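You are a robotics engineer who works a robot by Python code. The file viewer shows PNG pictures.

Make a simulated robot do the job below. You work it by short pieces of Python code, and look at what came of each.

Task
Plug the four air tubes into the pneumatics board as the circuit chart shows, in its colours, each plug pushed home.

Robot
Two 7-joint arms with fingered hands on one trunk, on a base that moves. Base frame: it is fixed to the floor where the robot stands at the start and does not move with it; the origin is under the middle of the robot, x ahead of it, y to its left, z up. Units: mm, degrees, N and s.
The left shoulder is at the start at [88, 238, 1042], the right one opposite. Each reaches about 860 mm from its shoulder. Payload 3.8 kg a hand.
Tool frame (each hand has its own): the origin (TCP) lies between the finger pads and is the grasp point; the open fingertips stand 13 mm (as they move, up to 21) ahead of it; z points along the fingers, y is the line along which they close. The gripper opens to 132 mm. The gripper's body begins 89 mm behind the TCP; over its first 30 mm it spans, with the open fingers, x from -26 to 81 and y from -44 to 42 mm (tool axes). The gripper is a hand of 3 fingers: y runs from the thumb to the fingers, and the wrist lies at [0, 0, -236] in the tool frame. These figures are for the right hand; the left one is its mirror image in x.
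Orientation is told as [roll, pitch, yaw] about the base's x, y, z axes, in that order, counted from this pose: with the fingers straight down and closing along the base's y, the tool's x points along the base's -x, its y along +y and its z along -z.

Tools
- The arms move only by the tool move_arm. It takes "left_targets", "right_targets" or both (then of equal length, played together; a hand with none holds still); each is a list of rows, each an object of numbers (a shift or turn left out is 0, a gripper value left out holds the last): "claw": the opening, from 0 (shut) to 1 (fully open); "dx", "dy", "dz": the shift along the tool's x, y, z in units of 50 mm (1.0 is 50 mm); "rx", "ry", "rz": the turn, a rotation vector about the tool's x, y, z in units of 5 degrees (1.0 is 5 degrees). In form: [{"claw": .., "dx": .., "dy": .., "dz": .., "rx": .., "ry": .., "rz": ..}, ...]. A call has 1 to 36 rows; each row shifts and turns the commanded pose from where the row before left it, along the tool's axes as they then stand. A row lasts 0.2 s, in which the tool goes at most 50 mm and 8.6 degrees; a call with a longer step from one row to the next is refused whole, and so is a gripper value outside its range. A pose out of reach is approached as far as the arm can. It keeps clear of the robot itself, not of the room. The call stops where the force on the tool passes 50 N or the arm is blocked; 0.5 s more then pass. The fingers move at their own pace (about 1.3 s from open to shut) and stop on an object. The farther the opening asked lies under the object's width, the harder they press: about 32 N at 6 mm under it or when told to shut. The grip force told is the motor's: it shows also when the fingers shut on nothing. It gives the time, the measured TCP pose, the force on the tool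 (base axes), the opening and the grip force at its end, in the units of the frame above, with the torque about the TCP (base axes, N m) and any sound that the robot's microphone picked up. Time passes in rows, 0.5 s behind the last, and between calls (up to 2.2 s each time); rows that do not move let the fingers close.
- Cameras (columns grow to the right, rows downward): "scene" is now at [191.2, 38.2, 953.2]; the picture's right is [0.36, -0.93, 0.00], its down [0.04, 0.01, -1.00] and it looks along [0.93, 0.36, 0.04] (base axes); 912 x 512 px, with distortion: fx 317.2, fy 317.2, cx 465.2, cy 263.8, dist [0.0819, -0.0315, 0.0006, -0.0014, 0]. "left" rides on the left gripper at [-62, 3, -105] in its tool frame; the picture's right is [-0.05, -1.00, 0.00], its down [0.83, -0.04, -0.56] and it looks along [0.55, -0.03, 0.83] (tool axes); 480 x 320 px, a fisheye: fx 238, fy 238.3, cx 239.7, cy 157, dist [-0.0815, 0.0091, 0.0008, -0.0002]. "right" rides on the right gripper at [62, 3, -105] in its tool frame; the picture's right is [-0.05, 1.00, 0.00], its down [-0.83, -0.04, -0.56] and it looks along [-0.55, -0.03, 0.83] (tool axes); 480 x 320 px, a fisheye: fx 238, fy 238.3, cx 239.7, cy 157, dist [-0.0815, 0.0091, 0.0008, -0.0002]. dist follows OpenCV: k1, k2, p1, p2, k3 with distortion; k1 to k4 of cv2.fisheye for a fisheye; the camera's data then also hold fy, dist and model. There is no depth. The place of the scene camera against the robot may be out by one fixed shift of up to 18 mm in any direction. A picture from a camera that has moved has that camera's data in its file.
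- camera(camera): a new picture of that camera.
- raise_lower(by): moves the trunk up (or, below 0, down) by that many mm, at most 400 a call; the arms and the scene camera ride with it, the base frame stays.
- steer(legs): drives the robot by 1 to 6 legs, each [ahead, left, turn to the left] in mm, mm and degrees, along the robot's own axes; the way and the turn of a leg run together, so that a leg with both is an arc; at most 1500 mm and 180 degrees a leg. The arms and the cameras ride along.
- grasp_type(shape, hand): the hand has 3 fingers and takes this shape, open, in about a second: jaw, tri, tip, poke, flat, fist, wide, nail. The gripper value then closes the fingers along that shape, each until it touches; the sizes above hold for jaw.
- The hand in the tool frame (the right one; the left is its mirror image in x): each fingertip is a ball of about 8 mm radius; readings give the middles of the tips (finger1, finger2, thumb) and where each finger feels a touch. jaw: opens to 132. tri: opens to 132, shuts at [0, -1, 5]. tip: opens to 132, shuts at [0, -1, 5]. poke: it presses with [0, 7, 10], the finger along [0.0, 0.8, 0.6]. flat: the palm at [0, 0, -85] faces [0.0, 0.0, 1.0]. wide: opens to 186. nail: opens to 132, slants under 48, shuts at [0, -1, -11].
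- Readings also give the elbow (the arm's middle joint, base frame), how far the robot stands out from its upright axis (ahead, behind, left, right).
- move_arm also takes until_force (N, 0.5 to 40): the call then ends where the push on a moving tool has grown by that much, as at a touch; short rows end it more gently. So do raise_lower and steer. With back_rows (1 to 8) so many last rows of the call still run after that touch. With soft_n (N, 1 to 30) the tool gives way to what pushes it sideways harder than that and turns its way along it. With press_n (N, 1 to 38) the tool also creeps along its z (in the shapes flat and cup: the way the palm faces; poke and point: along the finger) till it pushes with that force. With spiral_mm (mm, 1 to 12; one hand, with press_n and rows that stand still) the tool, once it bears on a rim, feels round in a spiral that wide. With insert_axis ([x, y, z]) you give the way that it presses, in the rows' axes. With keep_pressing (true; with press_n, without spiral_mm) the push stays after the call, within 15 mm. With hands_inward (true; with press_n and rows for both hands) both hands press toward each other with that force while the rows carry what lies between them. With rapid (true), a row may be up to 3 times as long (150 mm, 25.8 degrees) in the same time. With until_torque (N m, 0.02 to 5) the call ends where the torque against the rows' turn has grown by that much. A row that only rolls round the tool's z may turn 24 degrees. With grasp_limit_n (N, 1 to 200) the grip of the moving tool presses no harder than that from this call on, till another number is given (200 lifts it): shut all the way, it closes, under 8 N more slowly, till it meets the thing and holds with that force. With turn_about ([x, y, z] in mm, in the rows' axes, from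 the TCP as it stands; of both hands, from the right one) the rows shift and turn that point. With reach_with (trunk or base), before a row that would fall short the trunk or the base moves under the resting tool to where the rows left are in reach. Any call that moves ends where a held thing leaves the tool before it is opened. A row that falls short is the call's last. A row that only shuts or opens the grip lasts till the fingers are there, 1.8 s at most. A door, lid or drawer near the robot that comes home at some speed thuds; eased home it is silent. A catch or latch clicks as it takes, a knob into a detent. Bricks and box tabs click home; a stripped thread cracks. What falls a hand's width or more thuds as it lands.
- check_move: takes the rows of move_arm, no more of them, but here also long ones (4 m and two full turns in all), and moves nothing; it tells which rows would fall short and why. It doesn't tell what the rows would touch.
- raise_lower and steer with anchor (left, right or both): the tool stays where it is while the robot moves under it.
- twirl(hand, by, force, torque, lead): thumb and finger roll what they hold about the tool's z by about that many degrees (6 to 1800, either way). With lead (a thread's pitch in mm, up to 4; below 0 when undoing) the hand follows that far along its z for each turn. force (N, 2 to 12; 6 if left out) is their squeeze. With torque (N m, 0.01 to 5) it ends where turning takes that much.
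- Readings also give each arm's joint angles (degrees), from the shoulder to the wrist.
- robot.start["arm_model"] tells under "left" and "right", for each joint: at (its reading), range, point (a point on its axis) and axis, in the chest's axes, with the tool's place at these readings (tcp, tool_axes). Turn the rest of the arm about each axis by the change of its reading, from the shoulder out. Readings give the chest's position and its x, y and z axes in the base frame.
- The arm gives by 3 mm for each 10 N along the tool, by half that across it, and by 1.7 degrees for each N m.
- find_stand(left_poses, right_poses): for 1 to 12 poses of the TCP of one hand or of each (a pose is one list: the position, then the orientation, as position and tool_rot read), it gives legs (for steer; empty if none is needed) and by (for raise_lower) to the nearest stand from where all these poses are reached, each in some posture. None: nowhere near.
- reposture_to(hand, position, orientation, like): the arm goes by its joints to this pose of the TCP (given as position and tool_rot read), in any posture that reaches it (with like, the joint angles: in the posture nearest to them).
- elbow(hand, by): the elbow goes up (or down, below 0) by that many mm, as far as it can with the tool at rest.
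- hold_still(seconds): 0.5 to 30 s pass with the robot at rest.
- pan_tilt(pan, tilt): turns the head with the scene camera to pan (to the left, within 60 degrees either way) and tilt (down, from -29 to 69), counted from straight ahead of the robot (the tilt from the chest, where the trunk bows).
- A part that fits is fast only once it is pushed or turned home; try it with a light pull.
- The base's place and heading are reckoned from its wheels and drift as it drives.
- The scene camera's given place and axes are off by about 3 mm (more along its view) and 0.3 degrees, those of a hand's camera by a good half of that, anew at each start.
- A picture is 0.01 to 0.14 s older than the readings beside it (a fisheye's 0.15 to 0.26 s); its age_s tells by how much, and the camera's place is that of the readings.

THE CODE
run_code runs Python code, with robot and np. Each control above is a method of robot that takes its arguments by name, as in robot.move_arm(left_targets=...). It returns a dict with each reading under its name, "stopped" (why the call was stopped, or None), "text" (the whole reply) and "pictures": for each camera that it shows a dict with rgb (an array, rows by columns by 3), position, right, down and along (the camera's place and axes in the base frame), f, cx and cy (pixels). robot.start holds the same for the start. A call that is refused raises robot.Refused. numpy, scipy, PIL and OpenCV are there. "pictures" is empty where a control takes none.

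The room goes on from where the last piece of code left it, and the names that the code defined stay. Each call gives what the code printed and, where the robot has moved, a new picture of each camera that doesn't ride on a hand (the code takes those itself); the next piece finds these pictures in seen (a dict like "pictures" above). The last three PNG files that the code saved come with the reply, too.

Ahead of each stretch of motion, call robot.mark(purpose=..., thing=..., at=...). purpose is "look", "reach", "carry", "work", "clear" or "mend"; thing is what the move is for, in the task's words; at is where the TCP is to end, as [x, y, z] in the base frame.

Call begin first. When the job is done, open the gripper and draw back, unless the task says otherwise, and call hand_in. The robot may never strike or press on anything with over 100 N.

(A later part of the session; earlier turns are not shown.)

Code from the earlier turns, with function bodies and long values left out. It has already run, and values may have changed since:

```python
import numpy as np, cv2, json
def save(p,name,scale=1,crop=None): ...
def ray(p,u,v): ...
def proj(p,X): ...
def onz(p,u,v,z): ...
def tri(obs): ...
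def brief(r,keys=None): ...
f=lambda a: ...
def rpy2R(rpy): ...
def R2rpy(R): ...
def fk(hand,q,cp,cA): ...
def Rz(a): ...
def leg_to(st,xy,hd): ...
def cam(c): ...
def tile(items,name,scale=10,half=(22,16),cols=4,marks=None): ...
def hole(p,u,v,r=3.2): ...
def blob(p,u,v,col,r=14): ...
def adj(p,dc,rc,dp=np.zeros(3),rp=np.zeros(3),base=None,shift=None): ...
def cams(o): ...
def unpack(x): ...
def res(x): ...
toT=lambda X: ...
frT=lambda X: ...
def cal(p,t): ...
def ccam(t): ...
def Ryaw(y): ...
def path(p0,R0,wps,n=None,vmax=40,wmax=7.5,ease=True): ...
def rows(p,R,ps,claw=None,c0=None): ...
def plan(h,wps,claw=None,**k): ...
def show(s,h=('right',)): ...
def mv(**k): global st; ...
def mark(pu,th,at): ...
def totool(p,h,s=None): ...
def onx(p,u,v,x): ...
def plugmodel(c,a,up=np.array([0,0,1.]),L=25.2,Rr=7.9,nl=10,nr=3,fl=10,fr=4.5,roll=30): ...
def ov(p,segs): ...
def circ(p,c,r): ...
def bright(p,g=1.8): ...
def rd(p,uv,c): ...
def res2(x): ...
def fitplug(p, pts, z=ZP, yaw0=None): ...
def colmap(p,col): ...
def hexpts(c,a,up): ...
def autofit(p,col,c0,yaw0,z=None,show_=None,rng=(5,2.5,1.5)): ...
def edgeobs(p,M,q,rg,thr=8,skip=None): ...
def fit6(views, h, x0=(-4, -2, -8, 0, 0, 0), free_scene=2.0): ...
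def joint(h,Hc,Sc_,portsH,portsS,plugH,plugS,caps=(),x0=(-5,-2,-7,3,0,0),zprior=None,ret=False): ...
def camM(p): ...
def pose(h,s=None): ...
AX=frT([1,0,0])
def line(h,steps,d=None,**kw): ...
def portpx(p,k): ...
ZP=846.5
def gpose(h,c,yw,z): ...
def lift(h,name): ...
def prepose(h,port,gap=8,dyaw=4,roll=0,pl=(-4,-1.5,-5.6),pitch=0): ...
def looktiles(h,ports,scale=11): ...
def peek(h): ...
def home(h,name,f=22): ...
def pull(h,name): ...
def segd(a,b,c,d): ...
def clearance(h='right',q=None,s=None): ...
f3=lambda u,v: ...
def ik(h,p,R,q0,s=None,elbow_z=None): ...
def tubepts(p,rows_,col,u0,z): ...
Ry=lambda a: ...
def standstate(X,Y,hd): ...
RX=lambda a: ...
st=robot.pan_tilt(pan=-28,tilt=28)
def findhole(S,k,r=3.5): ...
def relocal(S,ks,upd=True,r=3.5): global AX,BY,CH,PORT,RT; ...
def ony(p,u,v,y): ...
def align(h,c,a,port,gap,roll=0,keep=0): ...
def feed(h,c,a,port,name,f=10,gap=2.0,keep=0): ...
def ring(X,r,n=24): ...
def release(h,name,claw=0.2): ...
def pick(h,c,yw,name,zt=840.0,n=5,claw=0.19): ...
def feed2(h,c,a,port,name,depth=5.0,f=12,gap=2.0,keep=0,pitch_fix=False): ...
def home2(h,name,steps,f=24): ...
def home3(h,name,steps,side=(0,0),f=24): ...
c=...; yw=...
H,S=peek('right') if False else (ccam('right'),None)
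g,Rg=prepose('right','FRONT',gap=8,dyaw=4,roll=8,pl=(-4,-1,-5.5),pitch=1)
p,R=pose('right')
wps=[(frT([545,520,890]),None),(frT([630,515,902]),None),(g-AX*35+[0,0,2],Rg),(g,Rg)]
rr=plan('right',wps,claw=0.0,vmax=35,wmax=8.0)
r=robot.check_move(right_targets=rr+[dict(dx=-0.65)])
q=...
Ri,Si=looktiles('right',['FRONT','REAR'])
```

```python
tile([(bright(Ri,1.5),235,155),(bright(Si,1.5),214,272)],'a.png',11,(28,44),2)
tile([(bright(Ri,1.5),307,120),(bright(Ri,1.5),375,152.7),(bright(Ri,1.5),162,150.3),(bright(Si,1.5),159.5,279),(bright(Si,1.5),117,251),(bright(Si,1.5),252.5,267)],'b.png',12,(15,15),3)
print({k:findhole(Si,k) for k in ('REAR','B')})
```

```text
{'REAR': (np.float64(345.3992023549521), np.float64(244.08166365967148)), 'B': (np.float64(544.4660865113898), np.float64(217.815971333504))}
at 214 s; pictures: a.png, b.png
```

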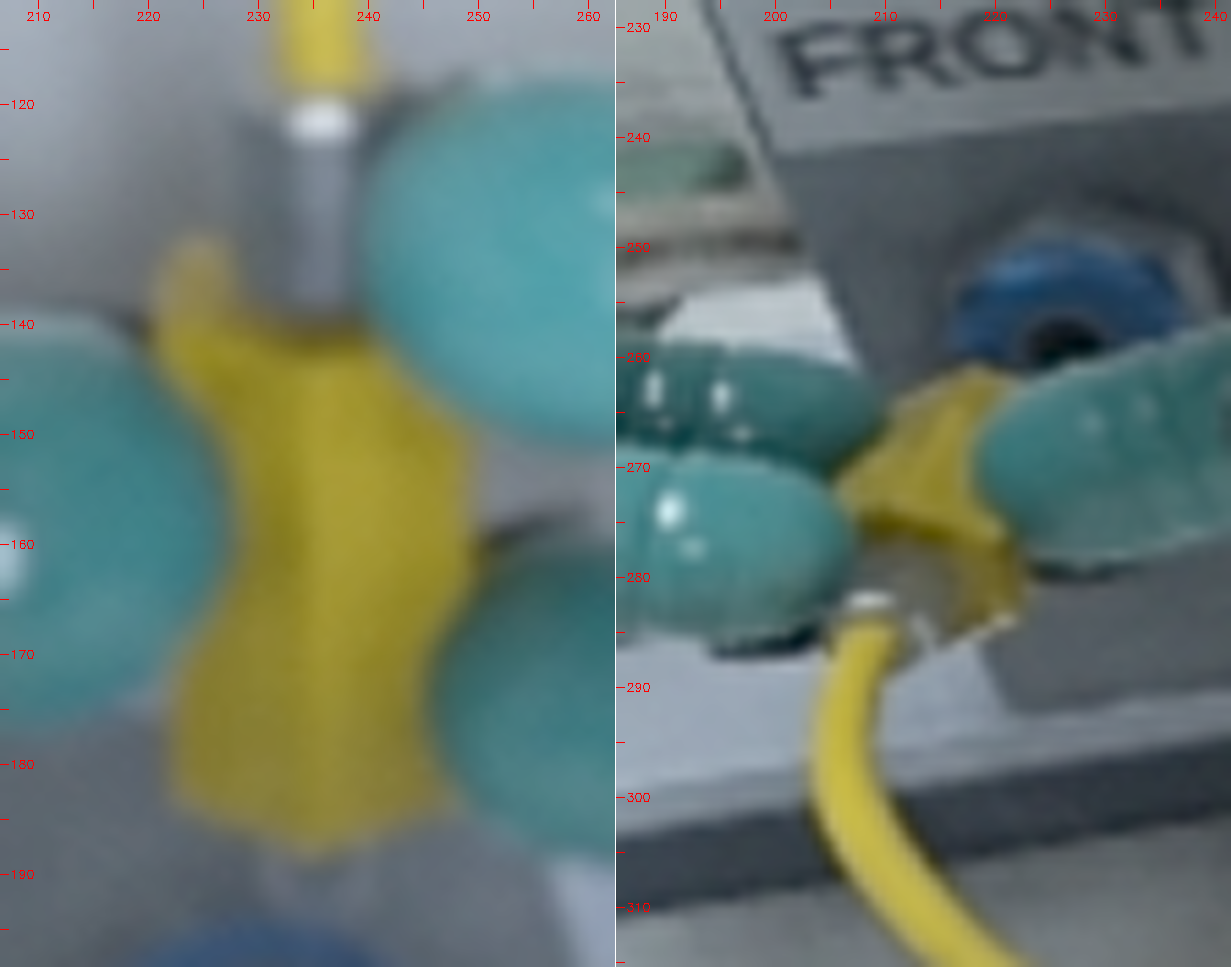

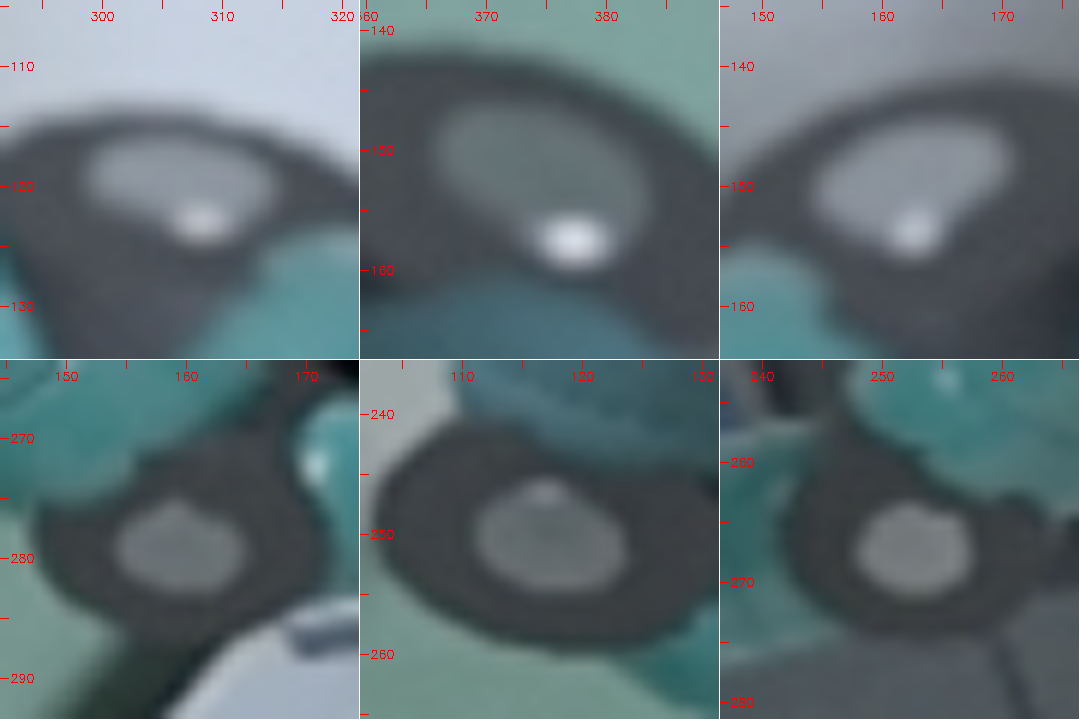

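```python
pS={k:findhole(Si,k) for k in ('REAR','B')}; pS['FRONT']=(226.4,259.1)
c,a,PN,x=joint('right',Ri,Si,{'FRONT':(230.5,203.2),'REAR':(62.5,207.2)},pS,
 {(1,90):(235.0,188.8),(1,150):(222,183.8),(1,30):(247.5,183.7),(-1,90):(235.3,142.8),(-1,210):(222,132.5),(-1,150):(220,141.5),'fer':(236,117.5)},
 {'fer':(208.4,285.3),(1,90):(218.3,260.7),(-1,90):(211.5,274.3),(-1,150):(221,277),(-1,210):(222,284),(1,30):(210.5,264.5)},
 caps=[((306.5,119.9),(159.5,279)),((374.5,152.5),(117.3,250.3)),((162.3,149.8),(252.6,267.2))],x0=(-4,-1,-6,2,0,0),zprior=(-5.5,1.0))
print(toT(PN['FRONT']), toT(c+a*22.5)-toT(PN['FRONT']))
```

```text
cost 13.4 n 63 plug(tool) [-5.02 -0.34 -5.68  4.04 -4.29  0.02] sd [0.51 0.14 0.63 0.52 1.13 1.33] 
 board [-1.16 -1.7   1.57  0.2 ] [1.55 1.55 0.76 0.25] scene [ 0.57 -1.59  0.4  -0.07 -0.07 -0.  ] scale,fer [-0.65  9.56]
 plug T [750.83 476.48 900.19] axis T [ 1.   -0.01  0.06] yaw -0.4 pitch 3.2
 caps tool [array([ 20.6,  31.5, -16.6]), array([ 21.1,  50.8, -44.2]), array([ 10. , -32.2, -18. ])]
[779.32 473.92 902.26] [-6.02  2.41 -0.83]
at 214 s; pictures: none, as the robot has not moved
```

```python
def soften(c,a,pitch):
    a3=a.copy(); a3[2]=0; a3/=np.linalg.norm(a3); a3=a3*np.cos(np.radians(pitch)); a3[2]=np.sin(np.radians(pitch))
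    return c+19*a-19*a3,a3
c3,a3=soften(c,a,1.5)
feed2('right',c3,a3,PN['FRONT'],'yellow plug into FRONT',pitch_fix=True,gap=2.5)
H,S=peek('right')
```

```text
[749.04 474.67 896.31] [ 8.49  1.98 21.16]
t 216.0 stopped None | base [92.8, 411.4, 24.7] chest [73.7, 401.2, 1184.2]
right T [753.1 475.5 896.5] rpy [8.5, 2.1, 20.9] F(T) [-6.8 -2.5  1.3] open 4.3 grip 28.1 
   tips [[11.5, 9.3, -10.2], [-12.7, 11.2, -11.4], [0.3, -13.2, -12.0]] q [87.6, 15.2, -68.7, 45.6, 87.6, -81.7, -40.0] elbowT [ 569.  216. 1153.]
  > left_mean force: [-0.23, 0.06, -0.52]
  > right_mean force: [-5.55, -3.85, 1.05]
  > right_touch: [[12.8, 4.2, -5.0], [-8.9, 6.2, -5.6], [-1.1, -6.9, -4.9]]
  > right joints allow a turn about the tool's z of: [210.0, -130.0]
[756.61 474.57 896.72] [ 8.41  2.07 20.79]
at 216 s; pictures: scene, a.png
```

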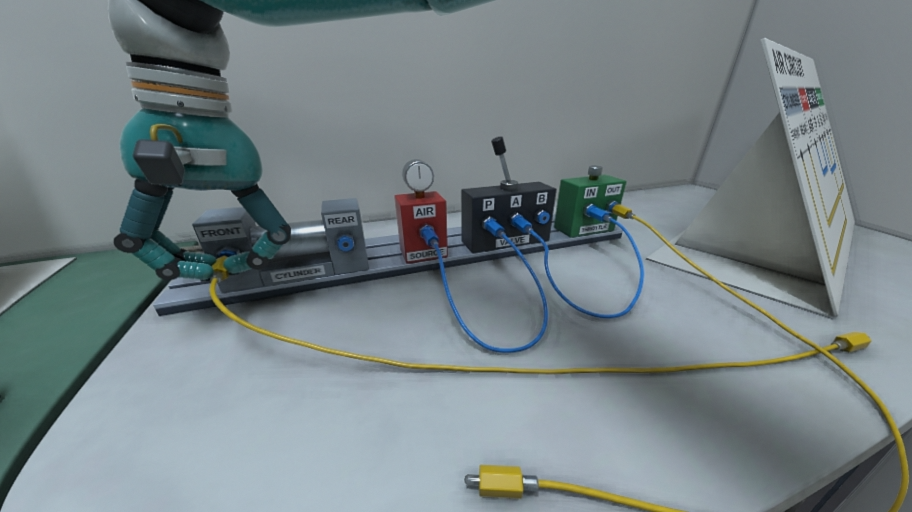

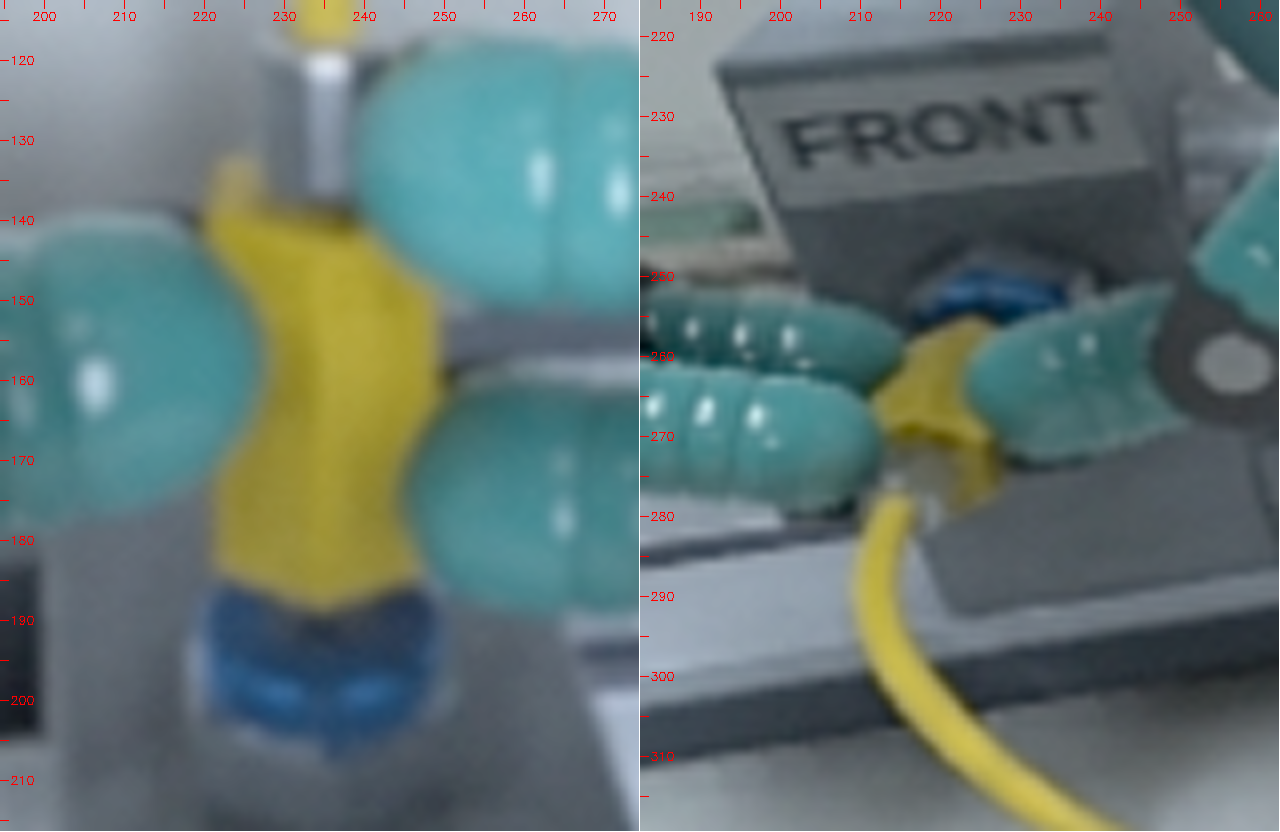

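```python
ok=home3('right','yellow plug into FRONT',[1.5,1.5,2,2,1.5,1.5,1.5,1.0],side=(-0.6,0.5))
print(ok); H,S=peek('right')
```

```text
t 218.2 stopped None | base [92.7, 411.4, 24.7] chest [73.4, 399.1, 1185.9]
right T [759.9 476.1 896.6] rpy [8.4, 2.5, 21.1] F(T) [-23.3  -5.1   1. ] open 4.2 grip 28.1 
   tips [[11.5, 9.3, -10.2], [-12.7, 11.2, -11.4], [-0.4, -12.9, -10.5]] q [88.4, 13.0, -68.2, 39.8, 88.1, -82.2, -43.7] elbowT [ 568.  228. 1150.]
  > left_mean force: [0.27, -0.08, -0.3]
  > right_mean force: [-20.0, -11.24, 1.61]
  > right_touch: [[10.9, 3.4, -4.0], [-9.8, 4.8, -6.1], [-1.9, -8.2, -4.7]]
  > right joints allow a turn about the tool's z of: [210.0, -120.0]
  > heard: snap
True
[760.7  476.76 896.41] [ 8.3   2.46 21.13]
at 218 s; pictures: scene, a.png
```

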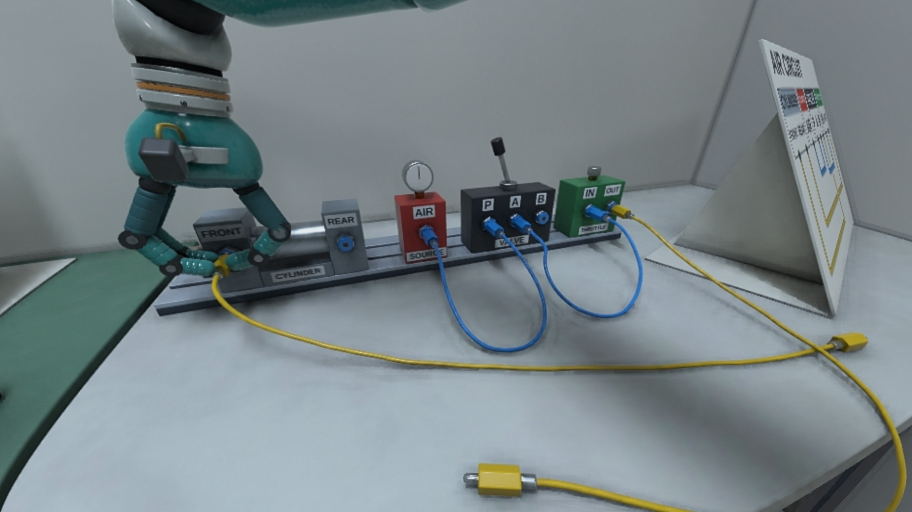

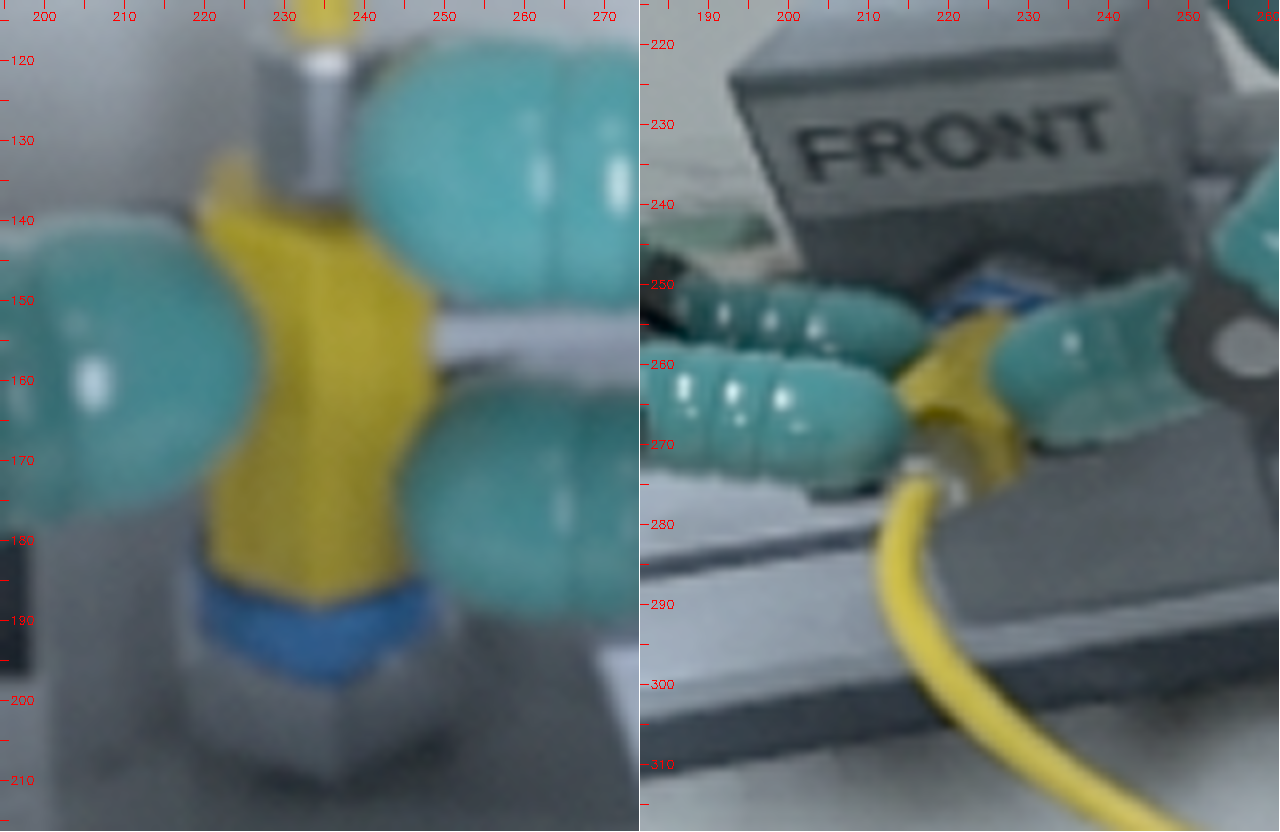

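```python
def pull2(h,name,d):
    p,R=pose(h); mark('work',name+', pull test',p-AX*1)
    mv(**{h+'_targets':line(h,[-d*.4,-d*.35,-d*.25,0,0,0])})
pull2('right','yellow plug in FRONT',13.3); H,S=peek('right')
tile([(bright(S,1.1),505,480)],'b.png',8,(60,31),1)
```

```text
t 219.5 stopped None | base [92.8, 411.4, 24.7] chest [75.3, 402.1, 1184.8]
right T [760.1 475.3 896. ] rpy [8.4, 1.8, 20.8] F(T) [7.1 3.7 0. ] open 4.2 grip 28.9 
   tips [[11.5, 9.3, -10.2], [-12.7, 11.2, -11.4], [0.0, -13.1, -12.3]] q [87.7, 15.0, -68.1, 44.6, 87.2, -81.7, -40.8] elbowT [ 571.  216. 1152.]
  > left_mean force: [-0.14, 0.33, -0.16]
  > right_mean force: [4.98, 4.46, 0.35]
  > right_touch: [[12.9, 3.6, -5.0], [-8.1, 5.9, -5.9], [-0.2, -6.7, -4.1]]
  > right joints allow a turn about the tool's z of: [210.0, -130.0]
[761.78 474.48 897.5 ] [ 8.43  1.79 20.76]
at 220 s; pictures: scene, a.png, b.png
```

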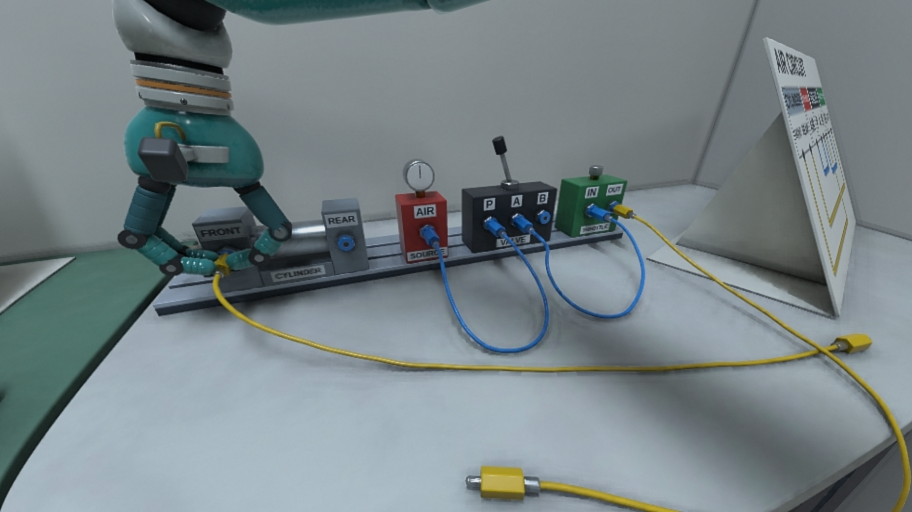

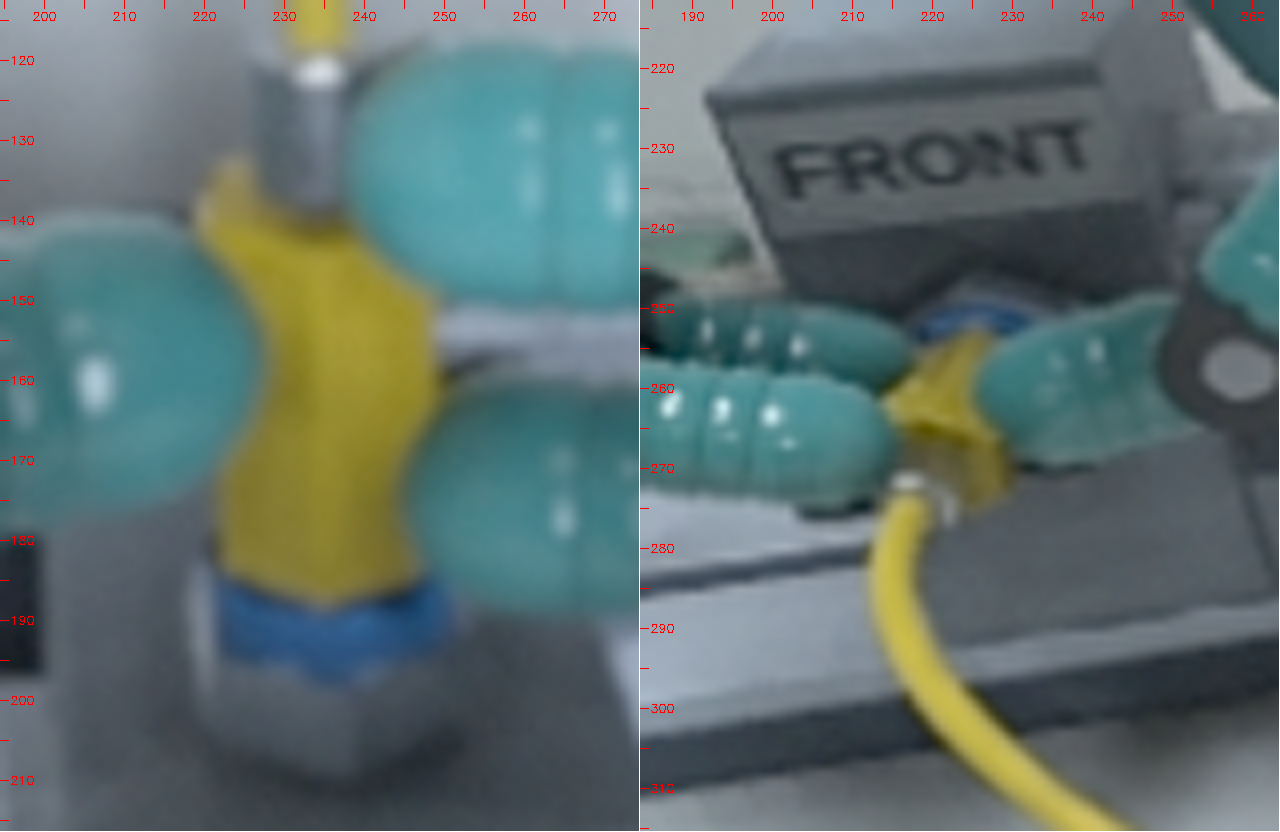

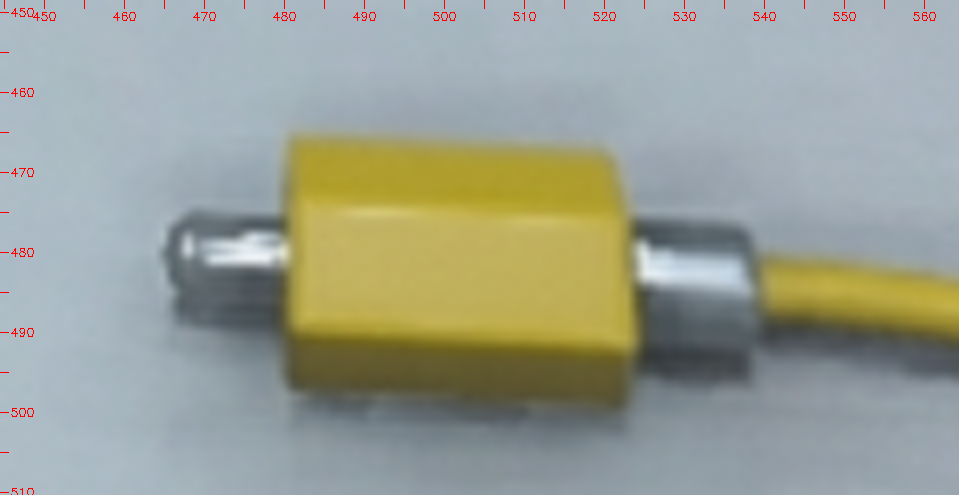

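```python
n_=onz(S,465,480.5,ZP); f_=onz(S,539,484,ZP); d_=(n_-f_); L_=np.linalg.norm(d_); d_/=L_; yw=np.degrees(np.arctan2(d_[1],d_[0])); c0=(n_+f_)/2
print(L_,yw,toT(c0))
g,Rg=gpose('right',c0,yw,878)
def wp_to(g,Rg,mid):
    p,R=pose('right'); return [(p-R[:,2]*28-AX*5,R)]+[(frT(m),None) for m in mid]+[(g+[0,0,22],Rg),(g,Rg)]
mid=[[700,440,945],[560,320,935]]
r=robot.check_move(right_targets=plan('right',wp_to(g,Rg,mid),claw=0.18,vmax=45,wmax=8.3)); print(r['text'][:100])
if 'every row is in reach' in r['text']:
    release('right','yellow plug in FRONT',claw=0.18)
    if st['stopped'] is None and np.linalg.norm(st['right_wrist_force'])<4:
        mark('reach','free plug of the yellow tube in OUT',g)
        mv(right_targets=plan('right',wp_to(g,Rg,mid),claw=0.18,vmax=45,wmax=8.3))
        Rj=ccam('right'); save(Rj,'r.png',3)
        c,yw=autofit(Rj,'y',c0,yw,show_='b.png')
```

```text
45.7532490554193 84.72871758233019 [505.58 283.39 846.5 ]
every row is in reach
right fingertips at the last pose, as now bent (base frame): [[388.0, 398.0, 8
t 221.2 stopped None | base [92.8, 411.4, 24.7] chest [75.0, 401.9, 1185.4]
right T [759.7 476.2 896.6] rpy [8.4, 2.0, 20.8] F(T) [-0.2 -0.5 -0.4] open 23.6 grip 0.1 
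   tips [[11.1, 20.5, -11.2], [-11.7, 20.6, -11.8], [-0.3, -21.3, -12.6]] q [88.0, 14.1, -68.0, 42.8, 87.3, -81.9, -41.6] elbowT [ 568.  221. 1152.]
  > right joints allow a turn about the tool's z of: [210.0, -130.0]
t 224.2 stopped None | base [92.8, 411.4, 24.7] chest [74.9, 401.9, 1185.4]
right T [502.6 278.9 877.9] rpy [0.1, 0.0, 85.1] F(T) [-0.2 -0.6  0.7] open 23.6 grip 0.1 
   tips [[11.1, 20.5, -11.2], [-11.7, 20.6, -11.8], [-0.3, -21.3, -12.6]] q [72.5, 54.8, -75.7, 134.8, 74.9, -85.4, -55.3] elbowT [ 541.  -16. 1148.]
  > right joints allow a turn about the tool's z of: [230.0, -120.0]
autofit n 36 rms 0.18 mean 0.03 T [505.9  280.48 846.5 ] yaw 84.2
at 224 s; pictures: scene, r.png, b.png
```

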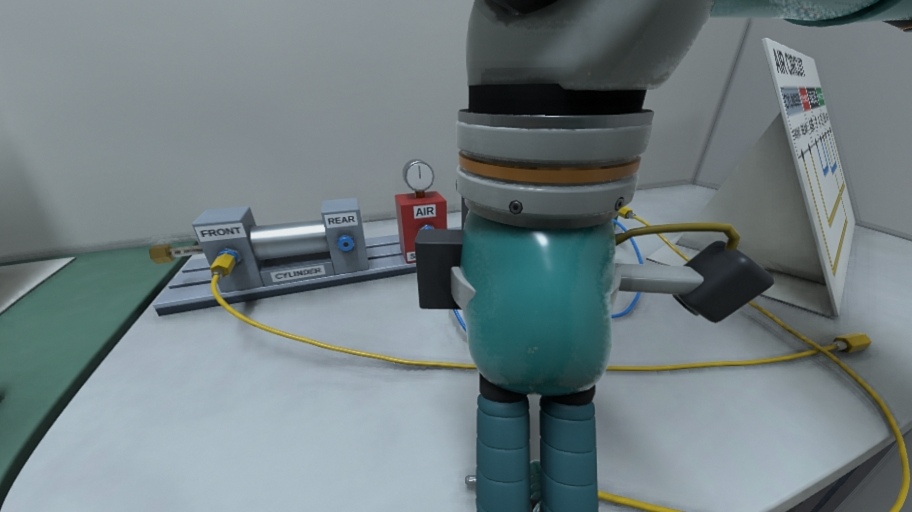

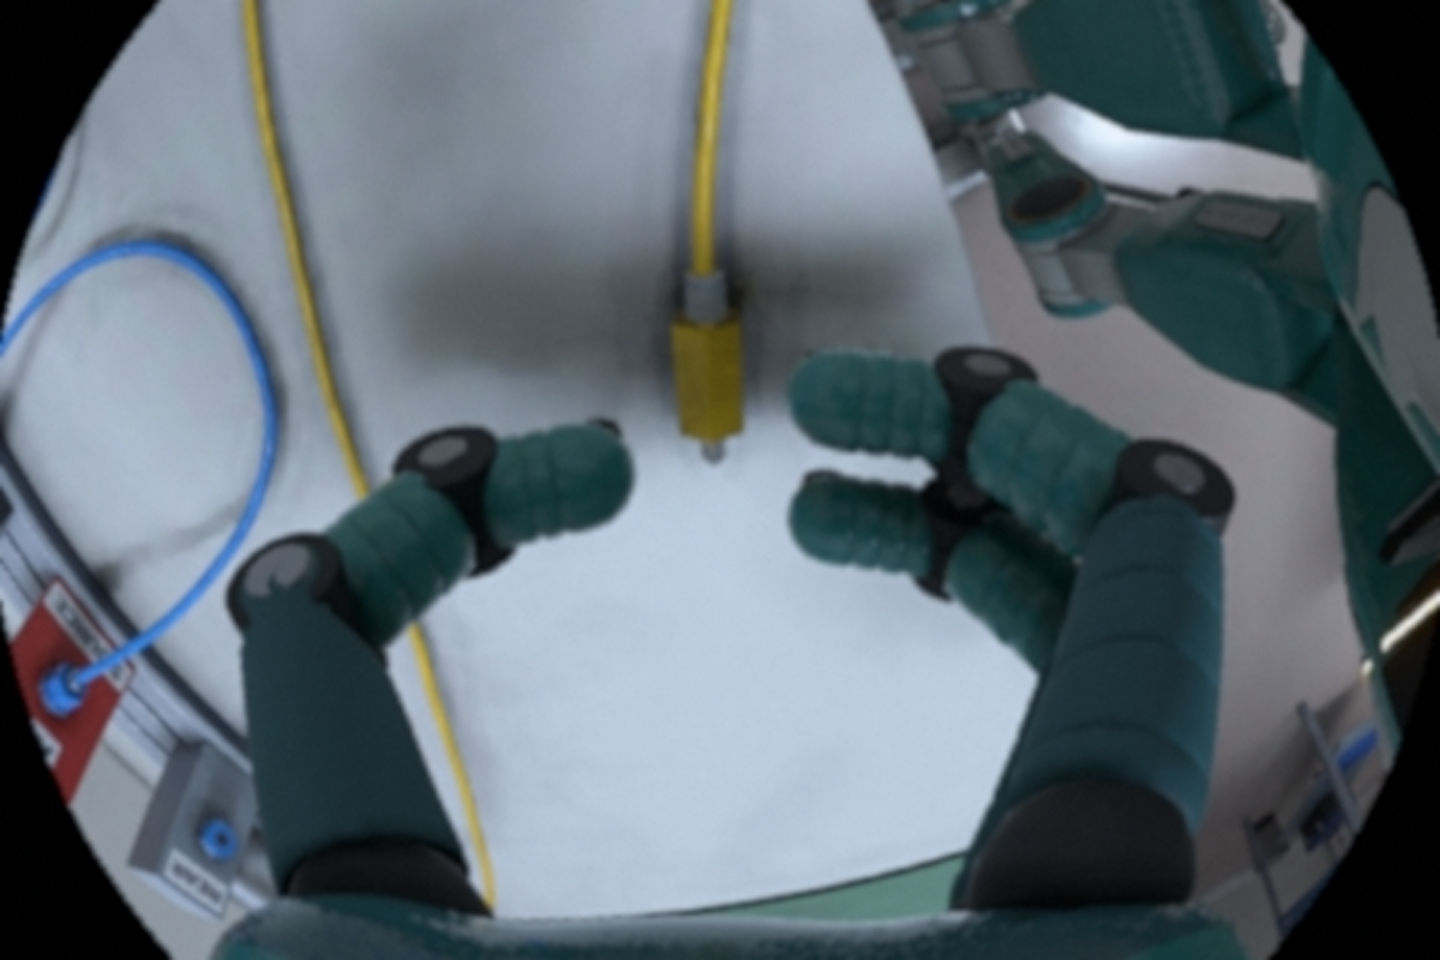

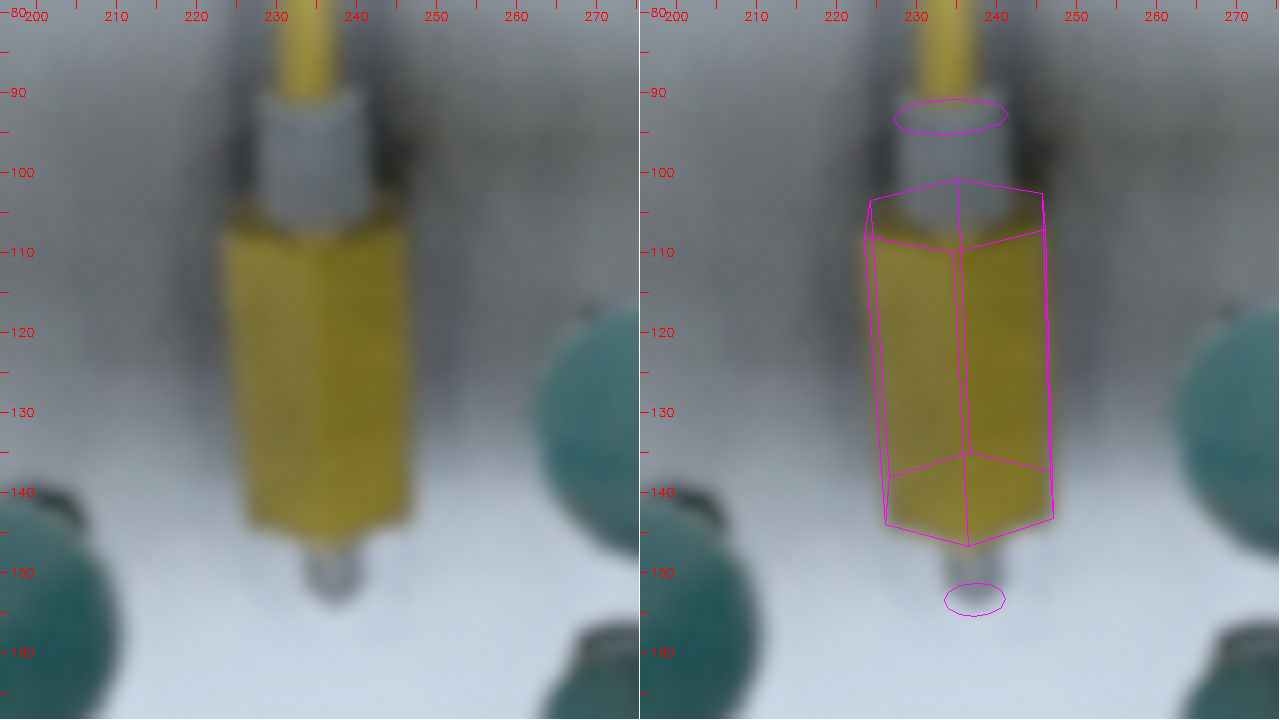

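```python
p,R=pose('right'); g,Rg=gpose('right',c,yw,835)
r=robot.check_move(right_targets=rows(p,R,path(p,R,[(g,Rg)],n=5))); print(r['text'][:200])
if 'every row is in reach' in r['text']:
    pick('right',c,yw,'free plug of the yellow tube in OUT',claw=0.18)
    print(st['right_opening'],st.get('right_touch'))
    lift('right','free plug of the yellow tube in OUT')
    H=ccam('right'); tile([(bright(H,1.5),235,165)],'a.png',8,(40,52),1)
```

```text
every row is in reach
right fingertips at the last pose, as now bent (base frame): [[380.0, 399.0, 848.0], [382.0, 423.0, 847.0], [422.0, 407.0, 848.0]]
t 226.2 stopped None | base [92.8, 411.4, 24.7] chest [74.8, 402.6, 1186.2]
right T [502.2 277.1 842.3] rpy [0.1, 0.0, 84.0] F(T) [0.8 0.1 0. ] open 23.6 grip 0.1 
   tips [[11.1, 20.5, -11.2], [-11.7, 20.6, -11.8], [-0.3, -21.3, -12.6]] q [70.0, 53.4, -79.9, 132.7, 69.1, -82.7, -54.5] elbowT [ 541.  -15. 1128.]
  > right joints allow a turn about the tool's z of: [240.0, -120.0]
t 227.4 stopped None | base [92.8, 411.4, 24.7] chest [74.8, 402.6, 1186.2]
right T [501.9 277.6 837.6] rpy [0.1, 0.0, 84.0] F(T) [-0.2  0.7  0.8] open 23.7 grip 0.0 
   tips [[11.1, 20.5, -11.2], [-11.7, 20.6, -11.8], [-0.3, -21.3, -12.6]] q [69.5, 53.2, -80.3, 132.3, 68.4, -82.5, -54.6] elbowT [ 540.  -17. 1124.]
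  > left_mean force: [0.17, 0.06, 0.01]
  > right_mean force: [0.18, 0.22, -0.14]
  > right joints allow a turn about the tool's z of: [240.0, -120.0]
t 228.4 stopped None | base [92.8, 411.4, 24.7] chest [74.7, 402.5, 1186.2]
right T [501.9 277.7 837.1] rpy [0.1, 0.0, 84.0] F(T) [ 0.3 -0.8  4.1] open 24.4 grip 0.0 
   tips [[11.1, 20.5, -11.2], [-11.7, 20.6, -11.8], [-0.3, -21.3, -12.6]] q [69.5, 53.1, -80.3, 132.3, 68.3, -82.4, -54.7] elbowT [ 541.  -13. 1121.]
  > left_mean force: [0.17, -0.01, 0.0]
  > right_mean force: [-0.1, -0.42, 2.89]
  > right_touch: [-, [-11.3, 17.2, -3.1], [0.4, -21.0, -3.6]]
  > right joints allow a turn about the tool's z of: [240.0, -120.0]
t 229.5 stopped None | base [92.8, 411.4, 24.7] chest [74.8, 402.7, 1186.1]
right T [502.  278.4 835.4] rpy [0.1, 0.0, 84.0] F(T) [-0.3  0.1  2.4] open 13.5 grip 5.0 
   tips [[12.5, 12.4, -11.7], [-11.8, 12.5, -12.1], [0.6, -16.1, -14.3]] q [69.5, 53.1, -80.3, 132.3, 68.3, -82.4, -54.6] elbowT [ 541.  -13. 1121.]
  > left_mean force: [0.11, 0.07, -0.14]
  > right_mean force: [-0.15, 0.16, 2.79]
  > right_touch: [[9.0, 10.9, -7.5], [-10.7, 9.9, -7.7], [-1.3, -9.2, -11.2]]
  > right joints allow a turn about the tool's z of: [240.0, -120.0]
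13.5 [[9.0, 10.9, -7.5], [-10.7, 9.9, -7.7], [-1.3, -9.2, -11.2]]
t 231.0 stopped None | base [92.8, 411.4, 24.7] chest [74.8, 402.6, 1186.2]
right T [501.6 277.3 843.9] rpy [0.1, 0.0, 84.0] F(T) [0.5 0.  0.3] open 11.5 grip 3.7 
   tips [[11.7, 12.6, -11.0], [-12.1, 13.0, -10.7], [0.8, -15.7, -12.1]] q [70.2, 53.5, -79.7, 132.9, 69.4, -82.9, -54.4] elbowT [ 542.  -15. 1127.]
  > right_touch: [[8.3, 8.5, -9.1], [-11.0, 5.5, -10.5], [-1.1, -8.0, -9.5]]
  > right joints allow a turn about the tool's z of: [240.0, -120.0]
t 232.1 stopped None | base [92.8, 411.4, 24.7] chest [74.8, 402.6, 1186.1]
right T [501.7 276.9 861. ] rpy [0.1, 0.0, 84.0] F(T) [ 0.8 -0.4 -0.3] open 8.6 grip 11.7 
   tips [[11.5, 10.2, -12.3], [-12.0, 11.8, -11.2], [0.2, -13.6, -13.3]] q [71.8, 54.4, -78.1, 134.1, 72.2, -83.9, -54.1] elbowT [ 543.  -18. 1138.]
  > right_touch: [[12.7, 4.8, -7.1], [-11.0, 4.8, -8.5], [-2.6, -7.9, -6.5]]
  > right joints allow a turn about the tool's z of: [240.0, -120.0]
at 232 s; pictures: scene, a.png
```

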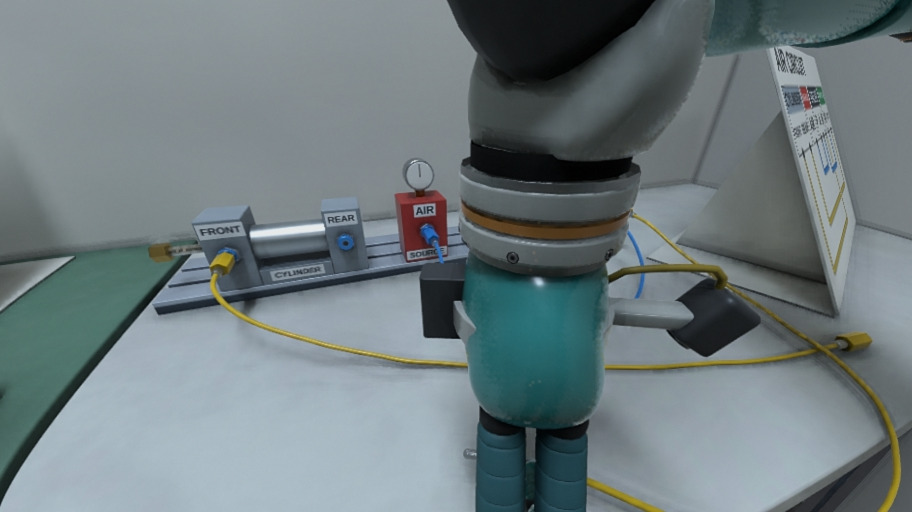

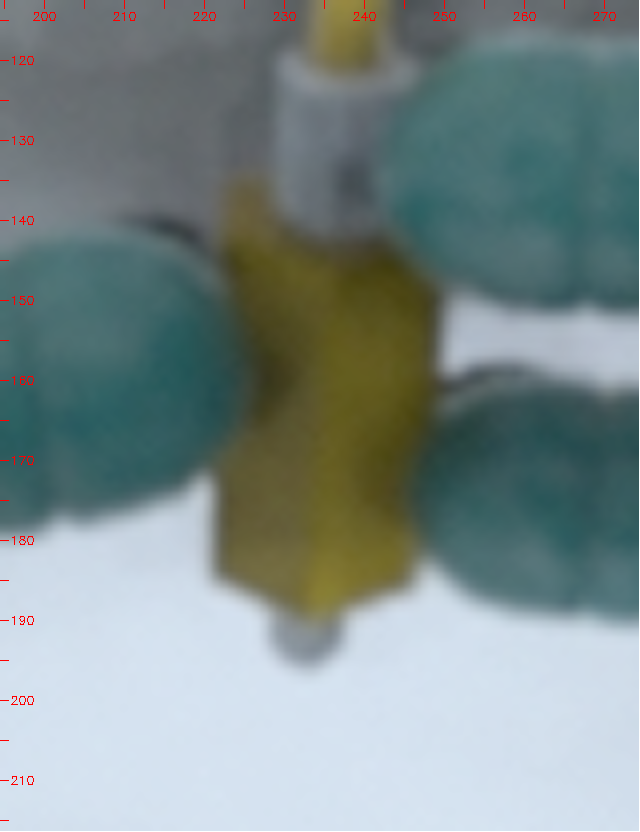

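```python
g,Rg=prepose('right','REAR',gap=8,dyaw=4.5,roll=0,pl=(-5.5,-0.5,-5.7),pitch=1.5)
g=g+frT([-1,-1.5,0.8])
wps=[(frT([535,305,900]),None),(frT([625,362,912]),None),(g-AX*35+[0,0,3],Rg),(g,Rg)]
rr=plan('right',wps,claw=0.0,vmax=35,wmax=8.0); print(len(rr))
r=robot.check_move(right_targets=rr+[dict(dx=-0.65)]); print(r['text'][:100])
if 'every row is in reach' in r['text']:
    mark('carry','yellow plug to port REAR',g)
    mv(right_targets=rr,grasp_limit_n=28)
    Ri,Si=looktiles('right',['REAR','FRONT'])
    tile([(bright(Ri,1.5),235,155),(bright(Si,1.5),*proj(Si,g+Rg@[-5,0,-6]))],'b.png',11,(28,44),2)
```

```text
11
every row is in reach
right fingertips at the last pose, as now bent (base frame): [[626.0, 574.0, 9
t 235.4 stopped None | base [92.8, 411.4, 24.7] chest [75.2, 402.8, 1185.9]
right T [745.1 360.  891.6] rpy [-0.1, 1.6, 21.3] F(T) [-0.1  0.1 -0.2] open 4.4 grip 28.2 
   tips [[11.7, 9.0, -10.8], [-12.0, 11.8, -11.2], [-0.2, -13.1, -11.4]] q [83.3, 32.6, -70.7, 69.3, 84.1, -87.3, -33.9] elbowT [ 584.  115. 1150.]
  > right_touch: [[12.3, 3.2, -6.2], [-9.6, 6.8, -6.4], [-0.9, -8.1, -6.0]]
  > right joints allow a turn about the tool's z of: [210.0, -130.0]
[747.97 359.69 891.63] [-0.2   1.59 21.43]
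at 235 s; pictures: scene, a.png, r.png, b.png
```

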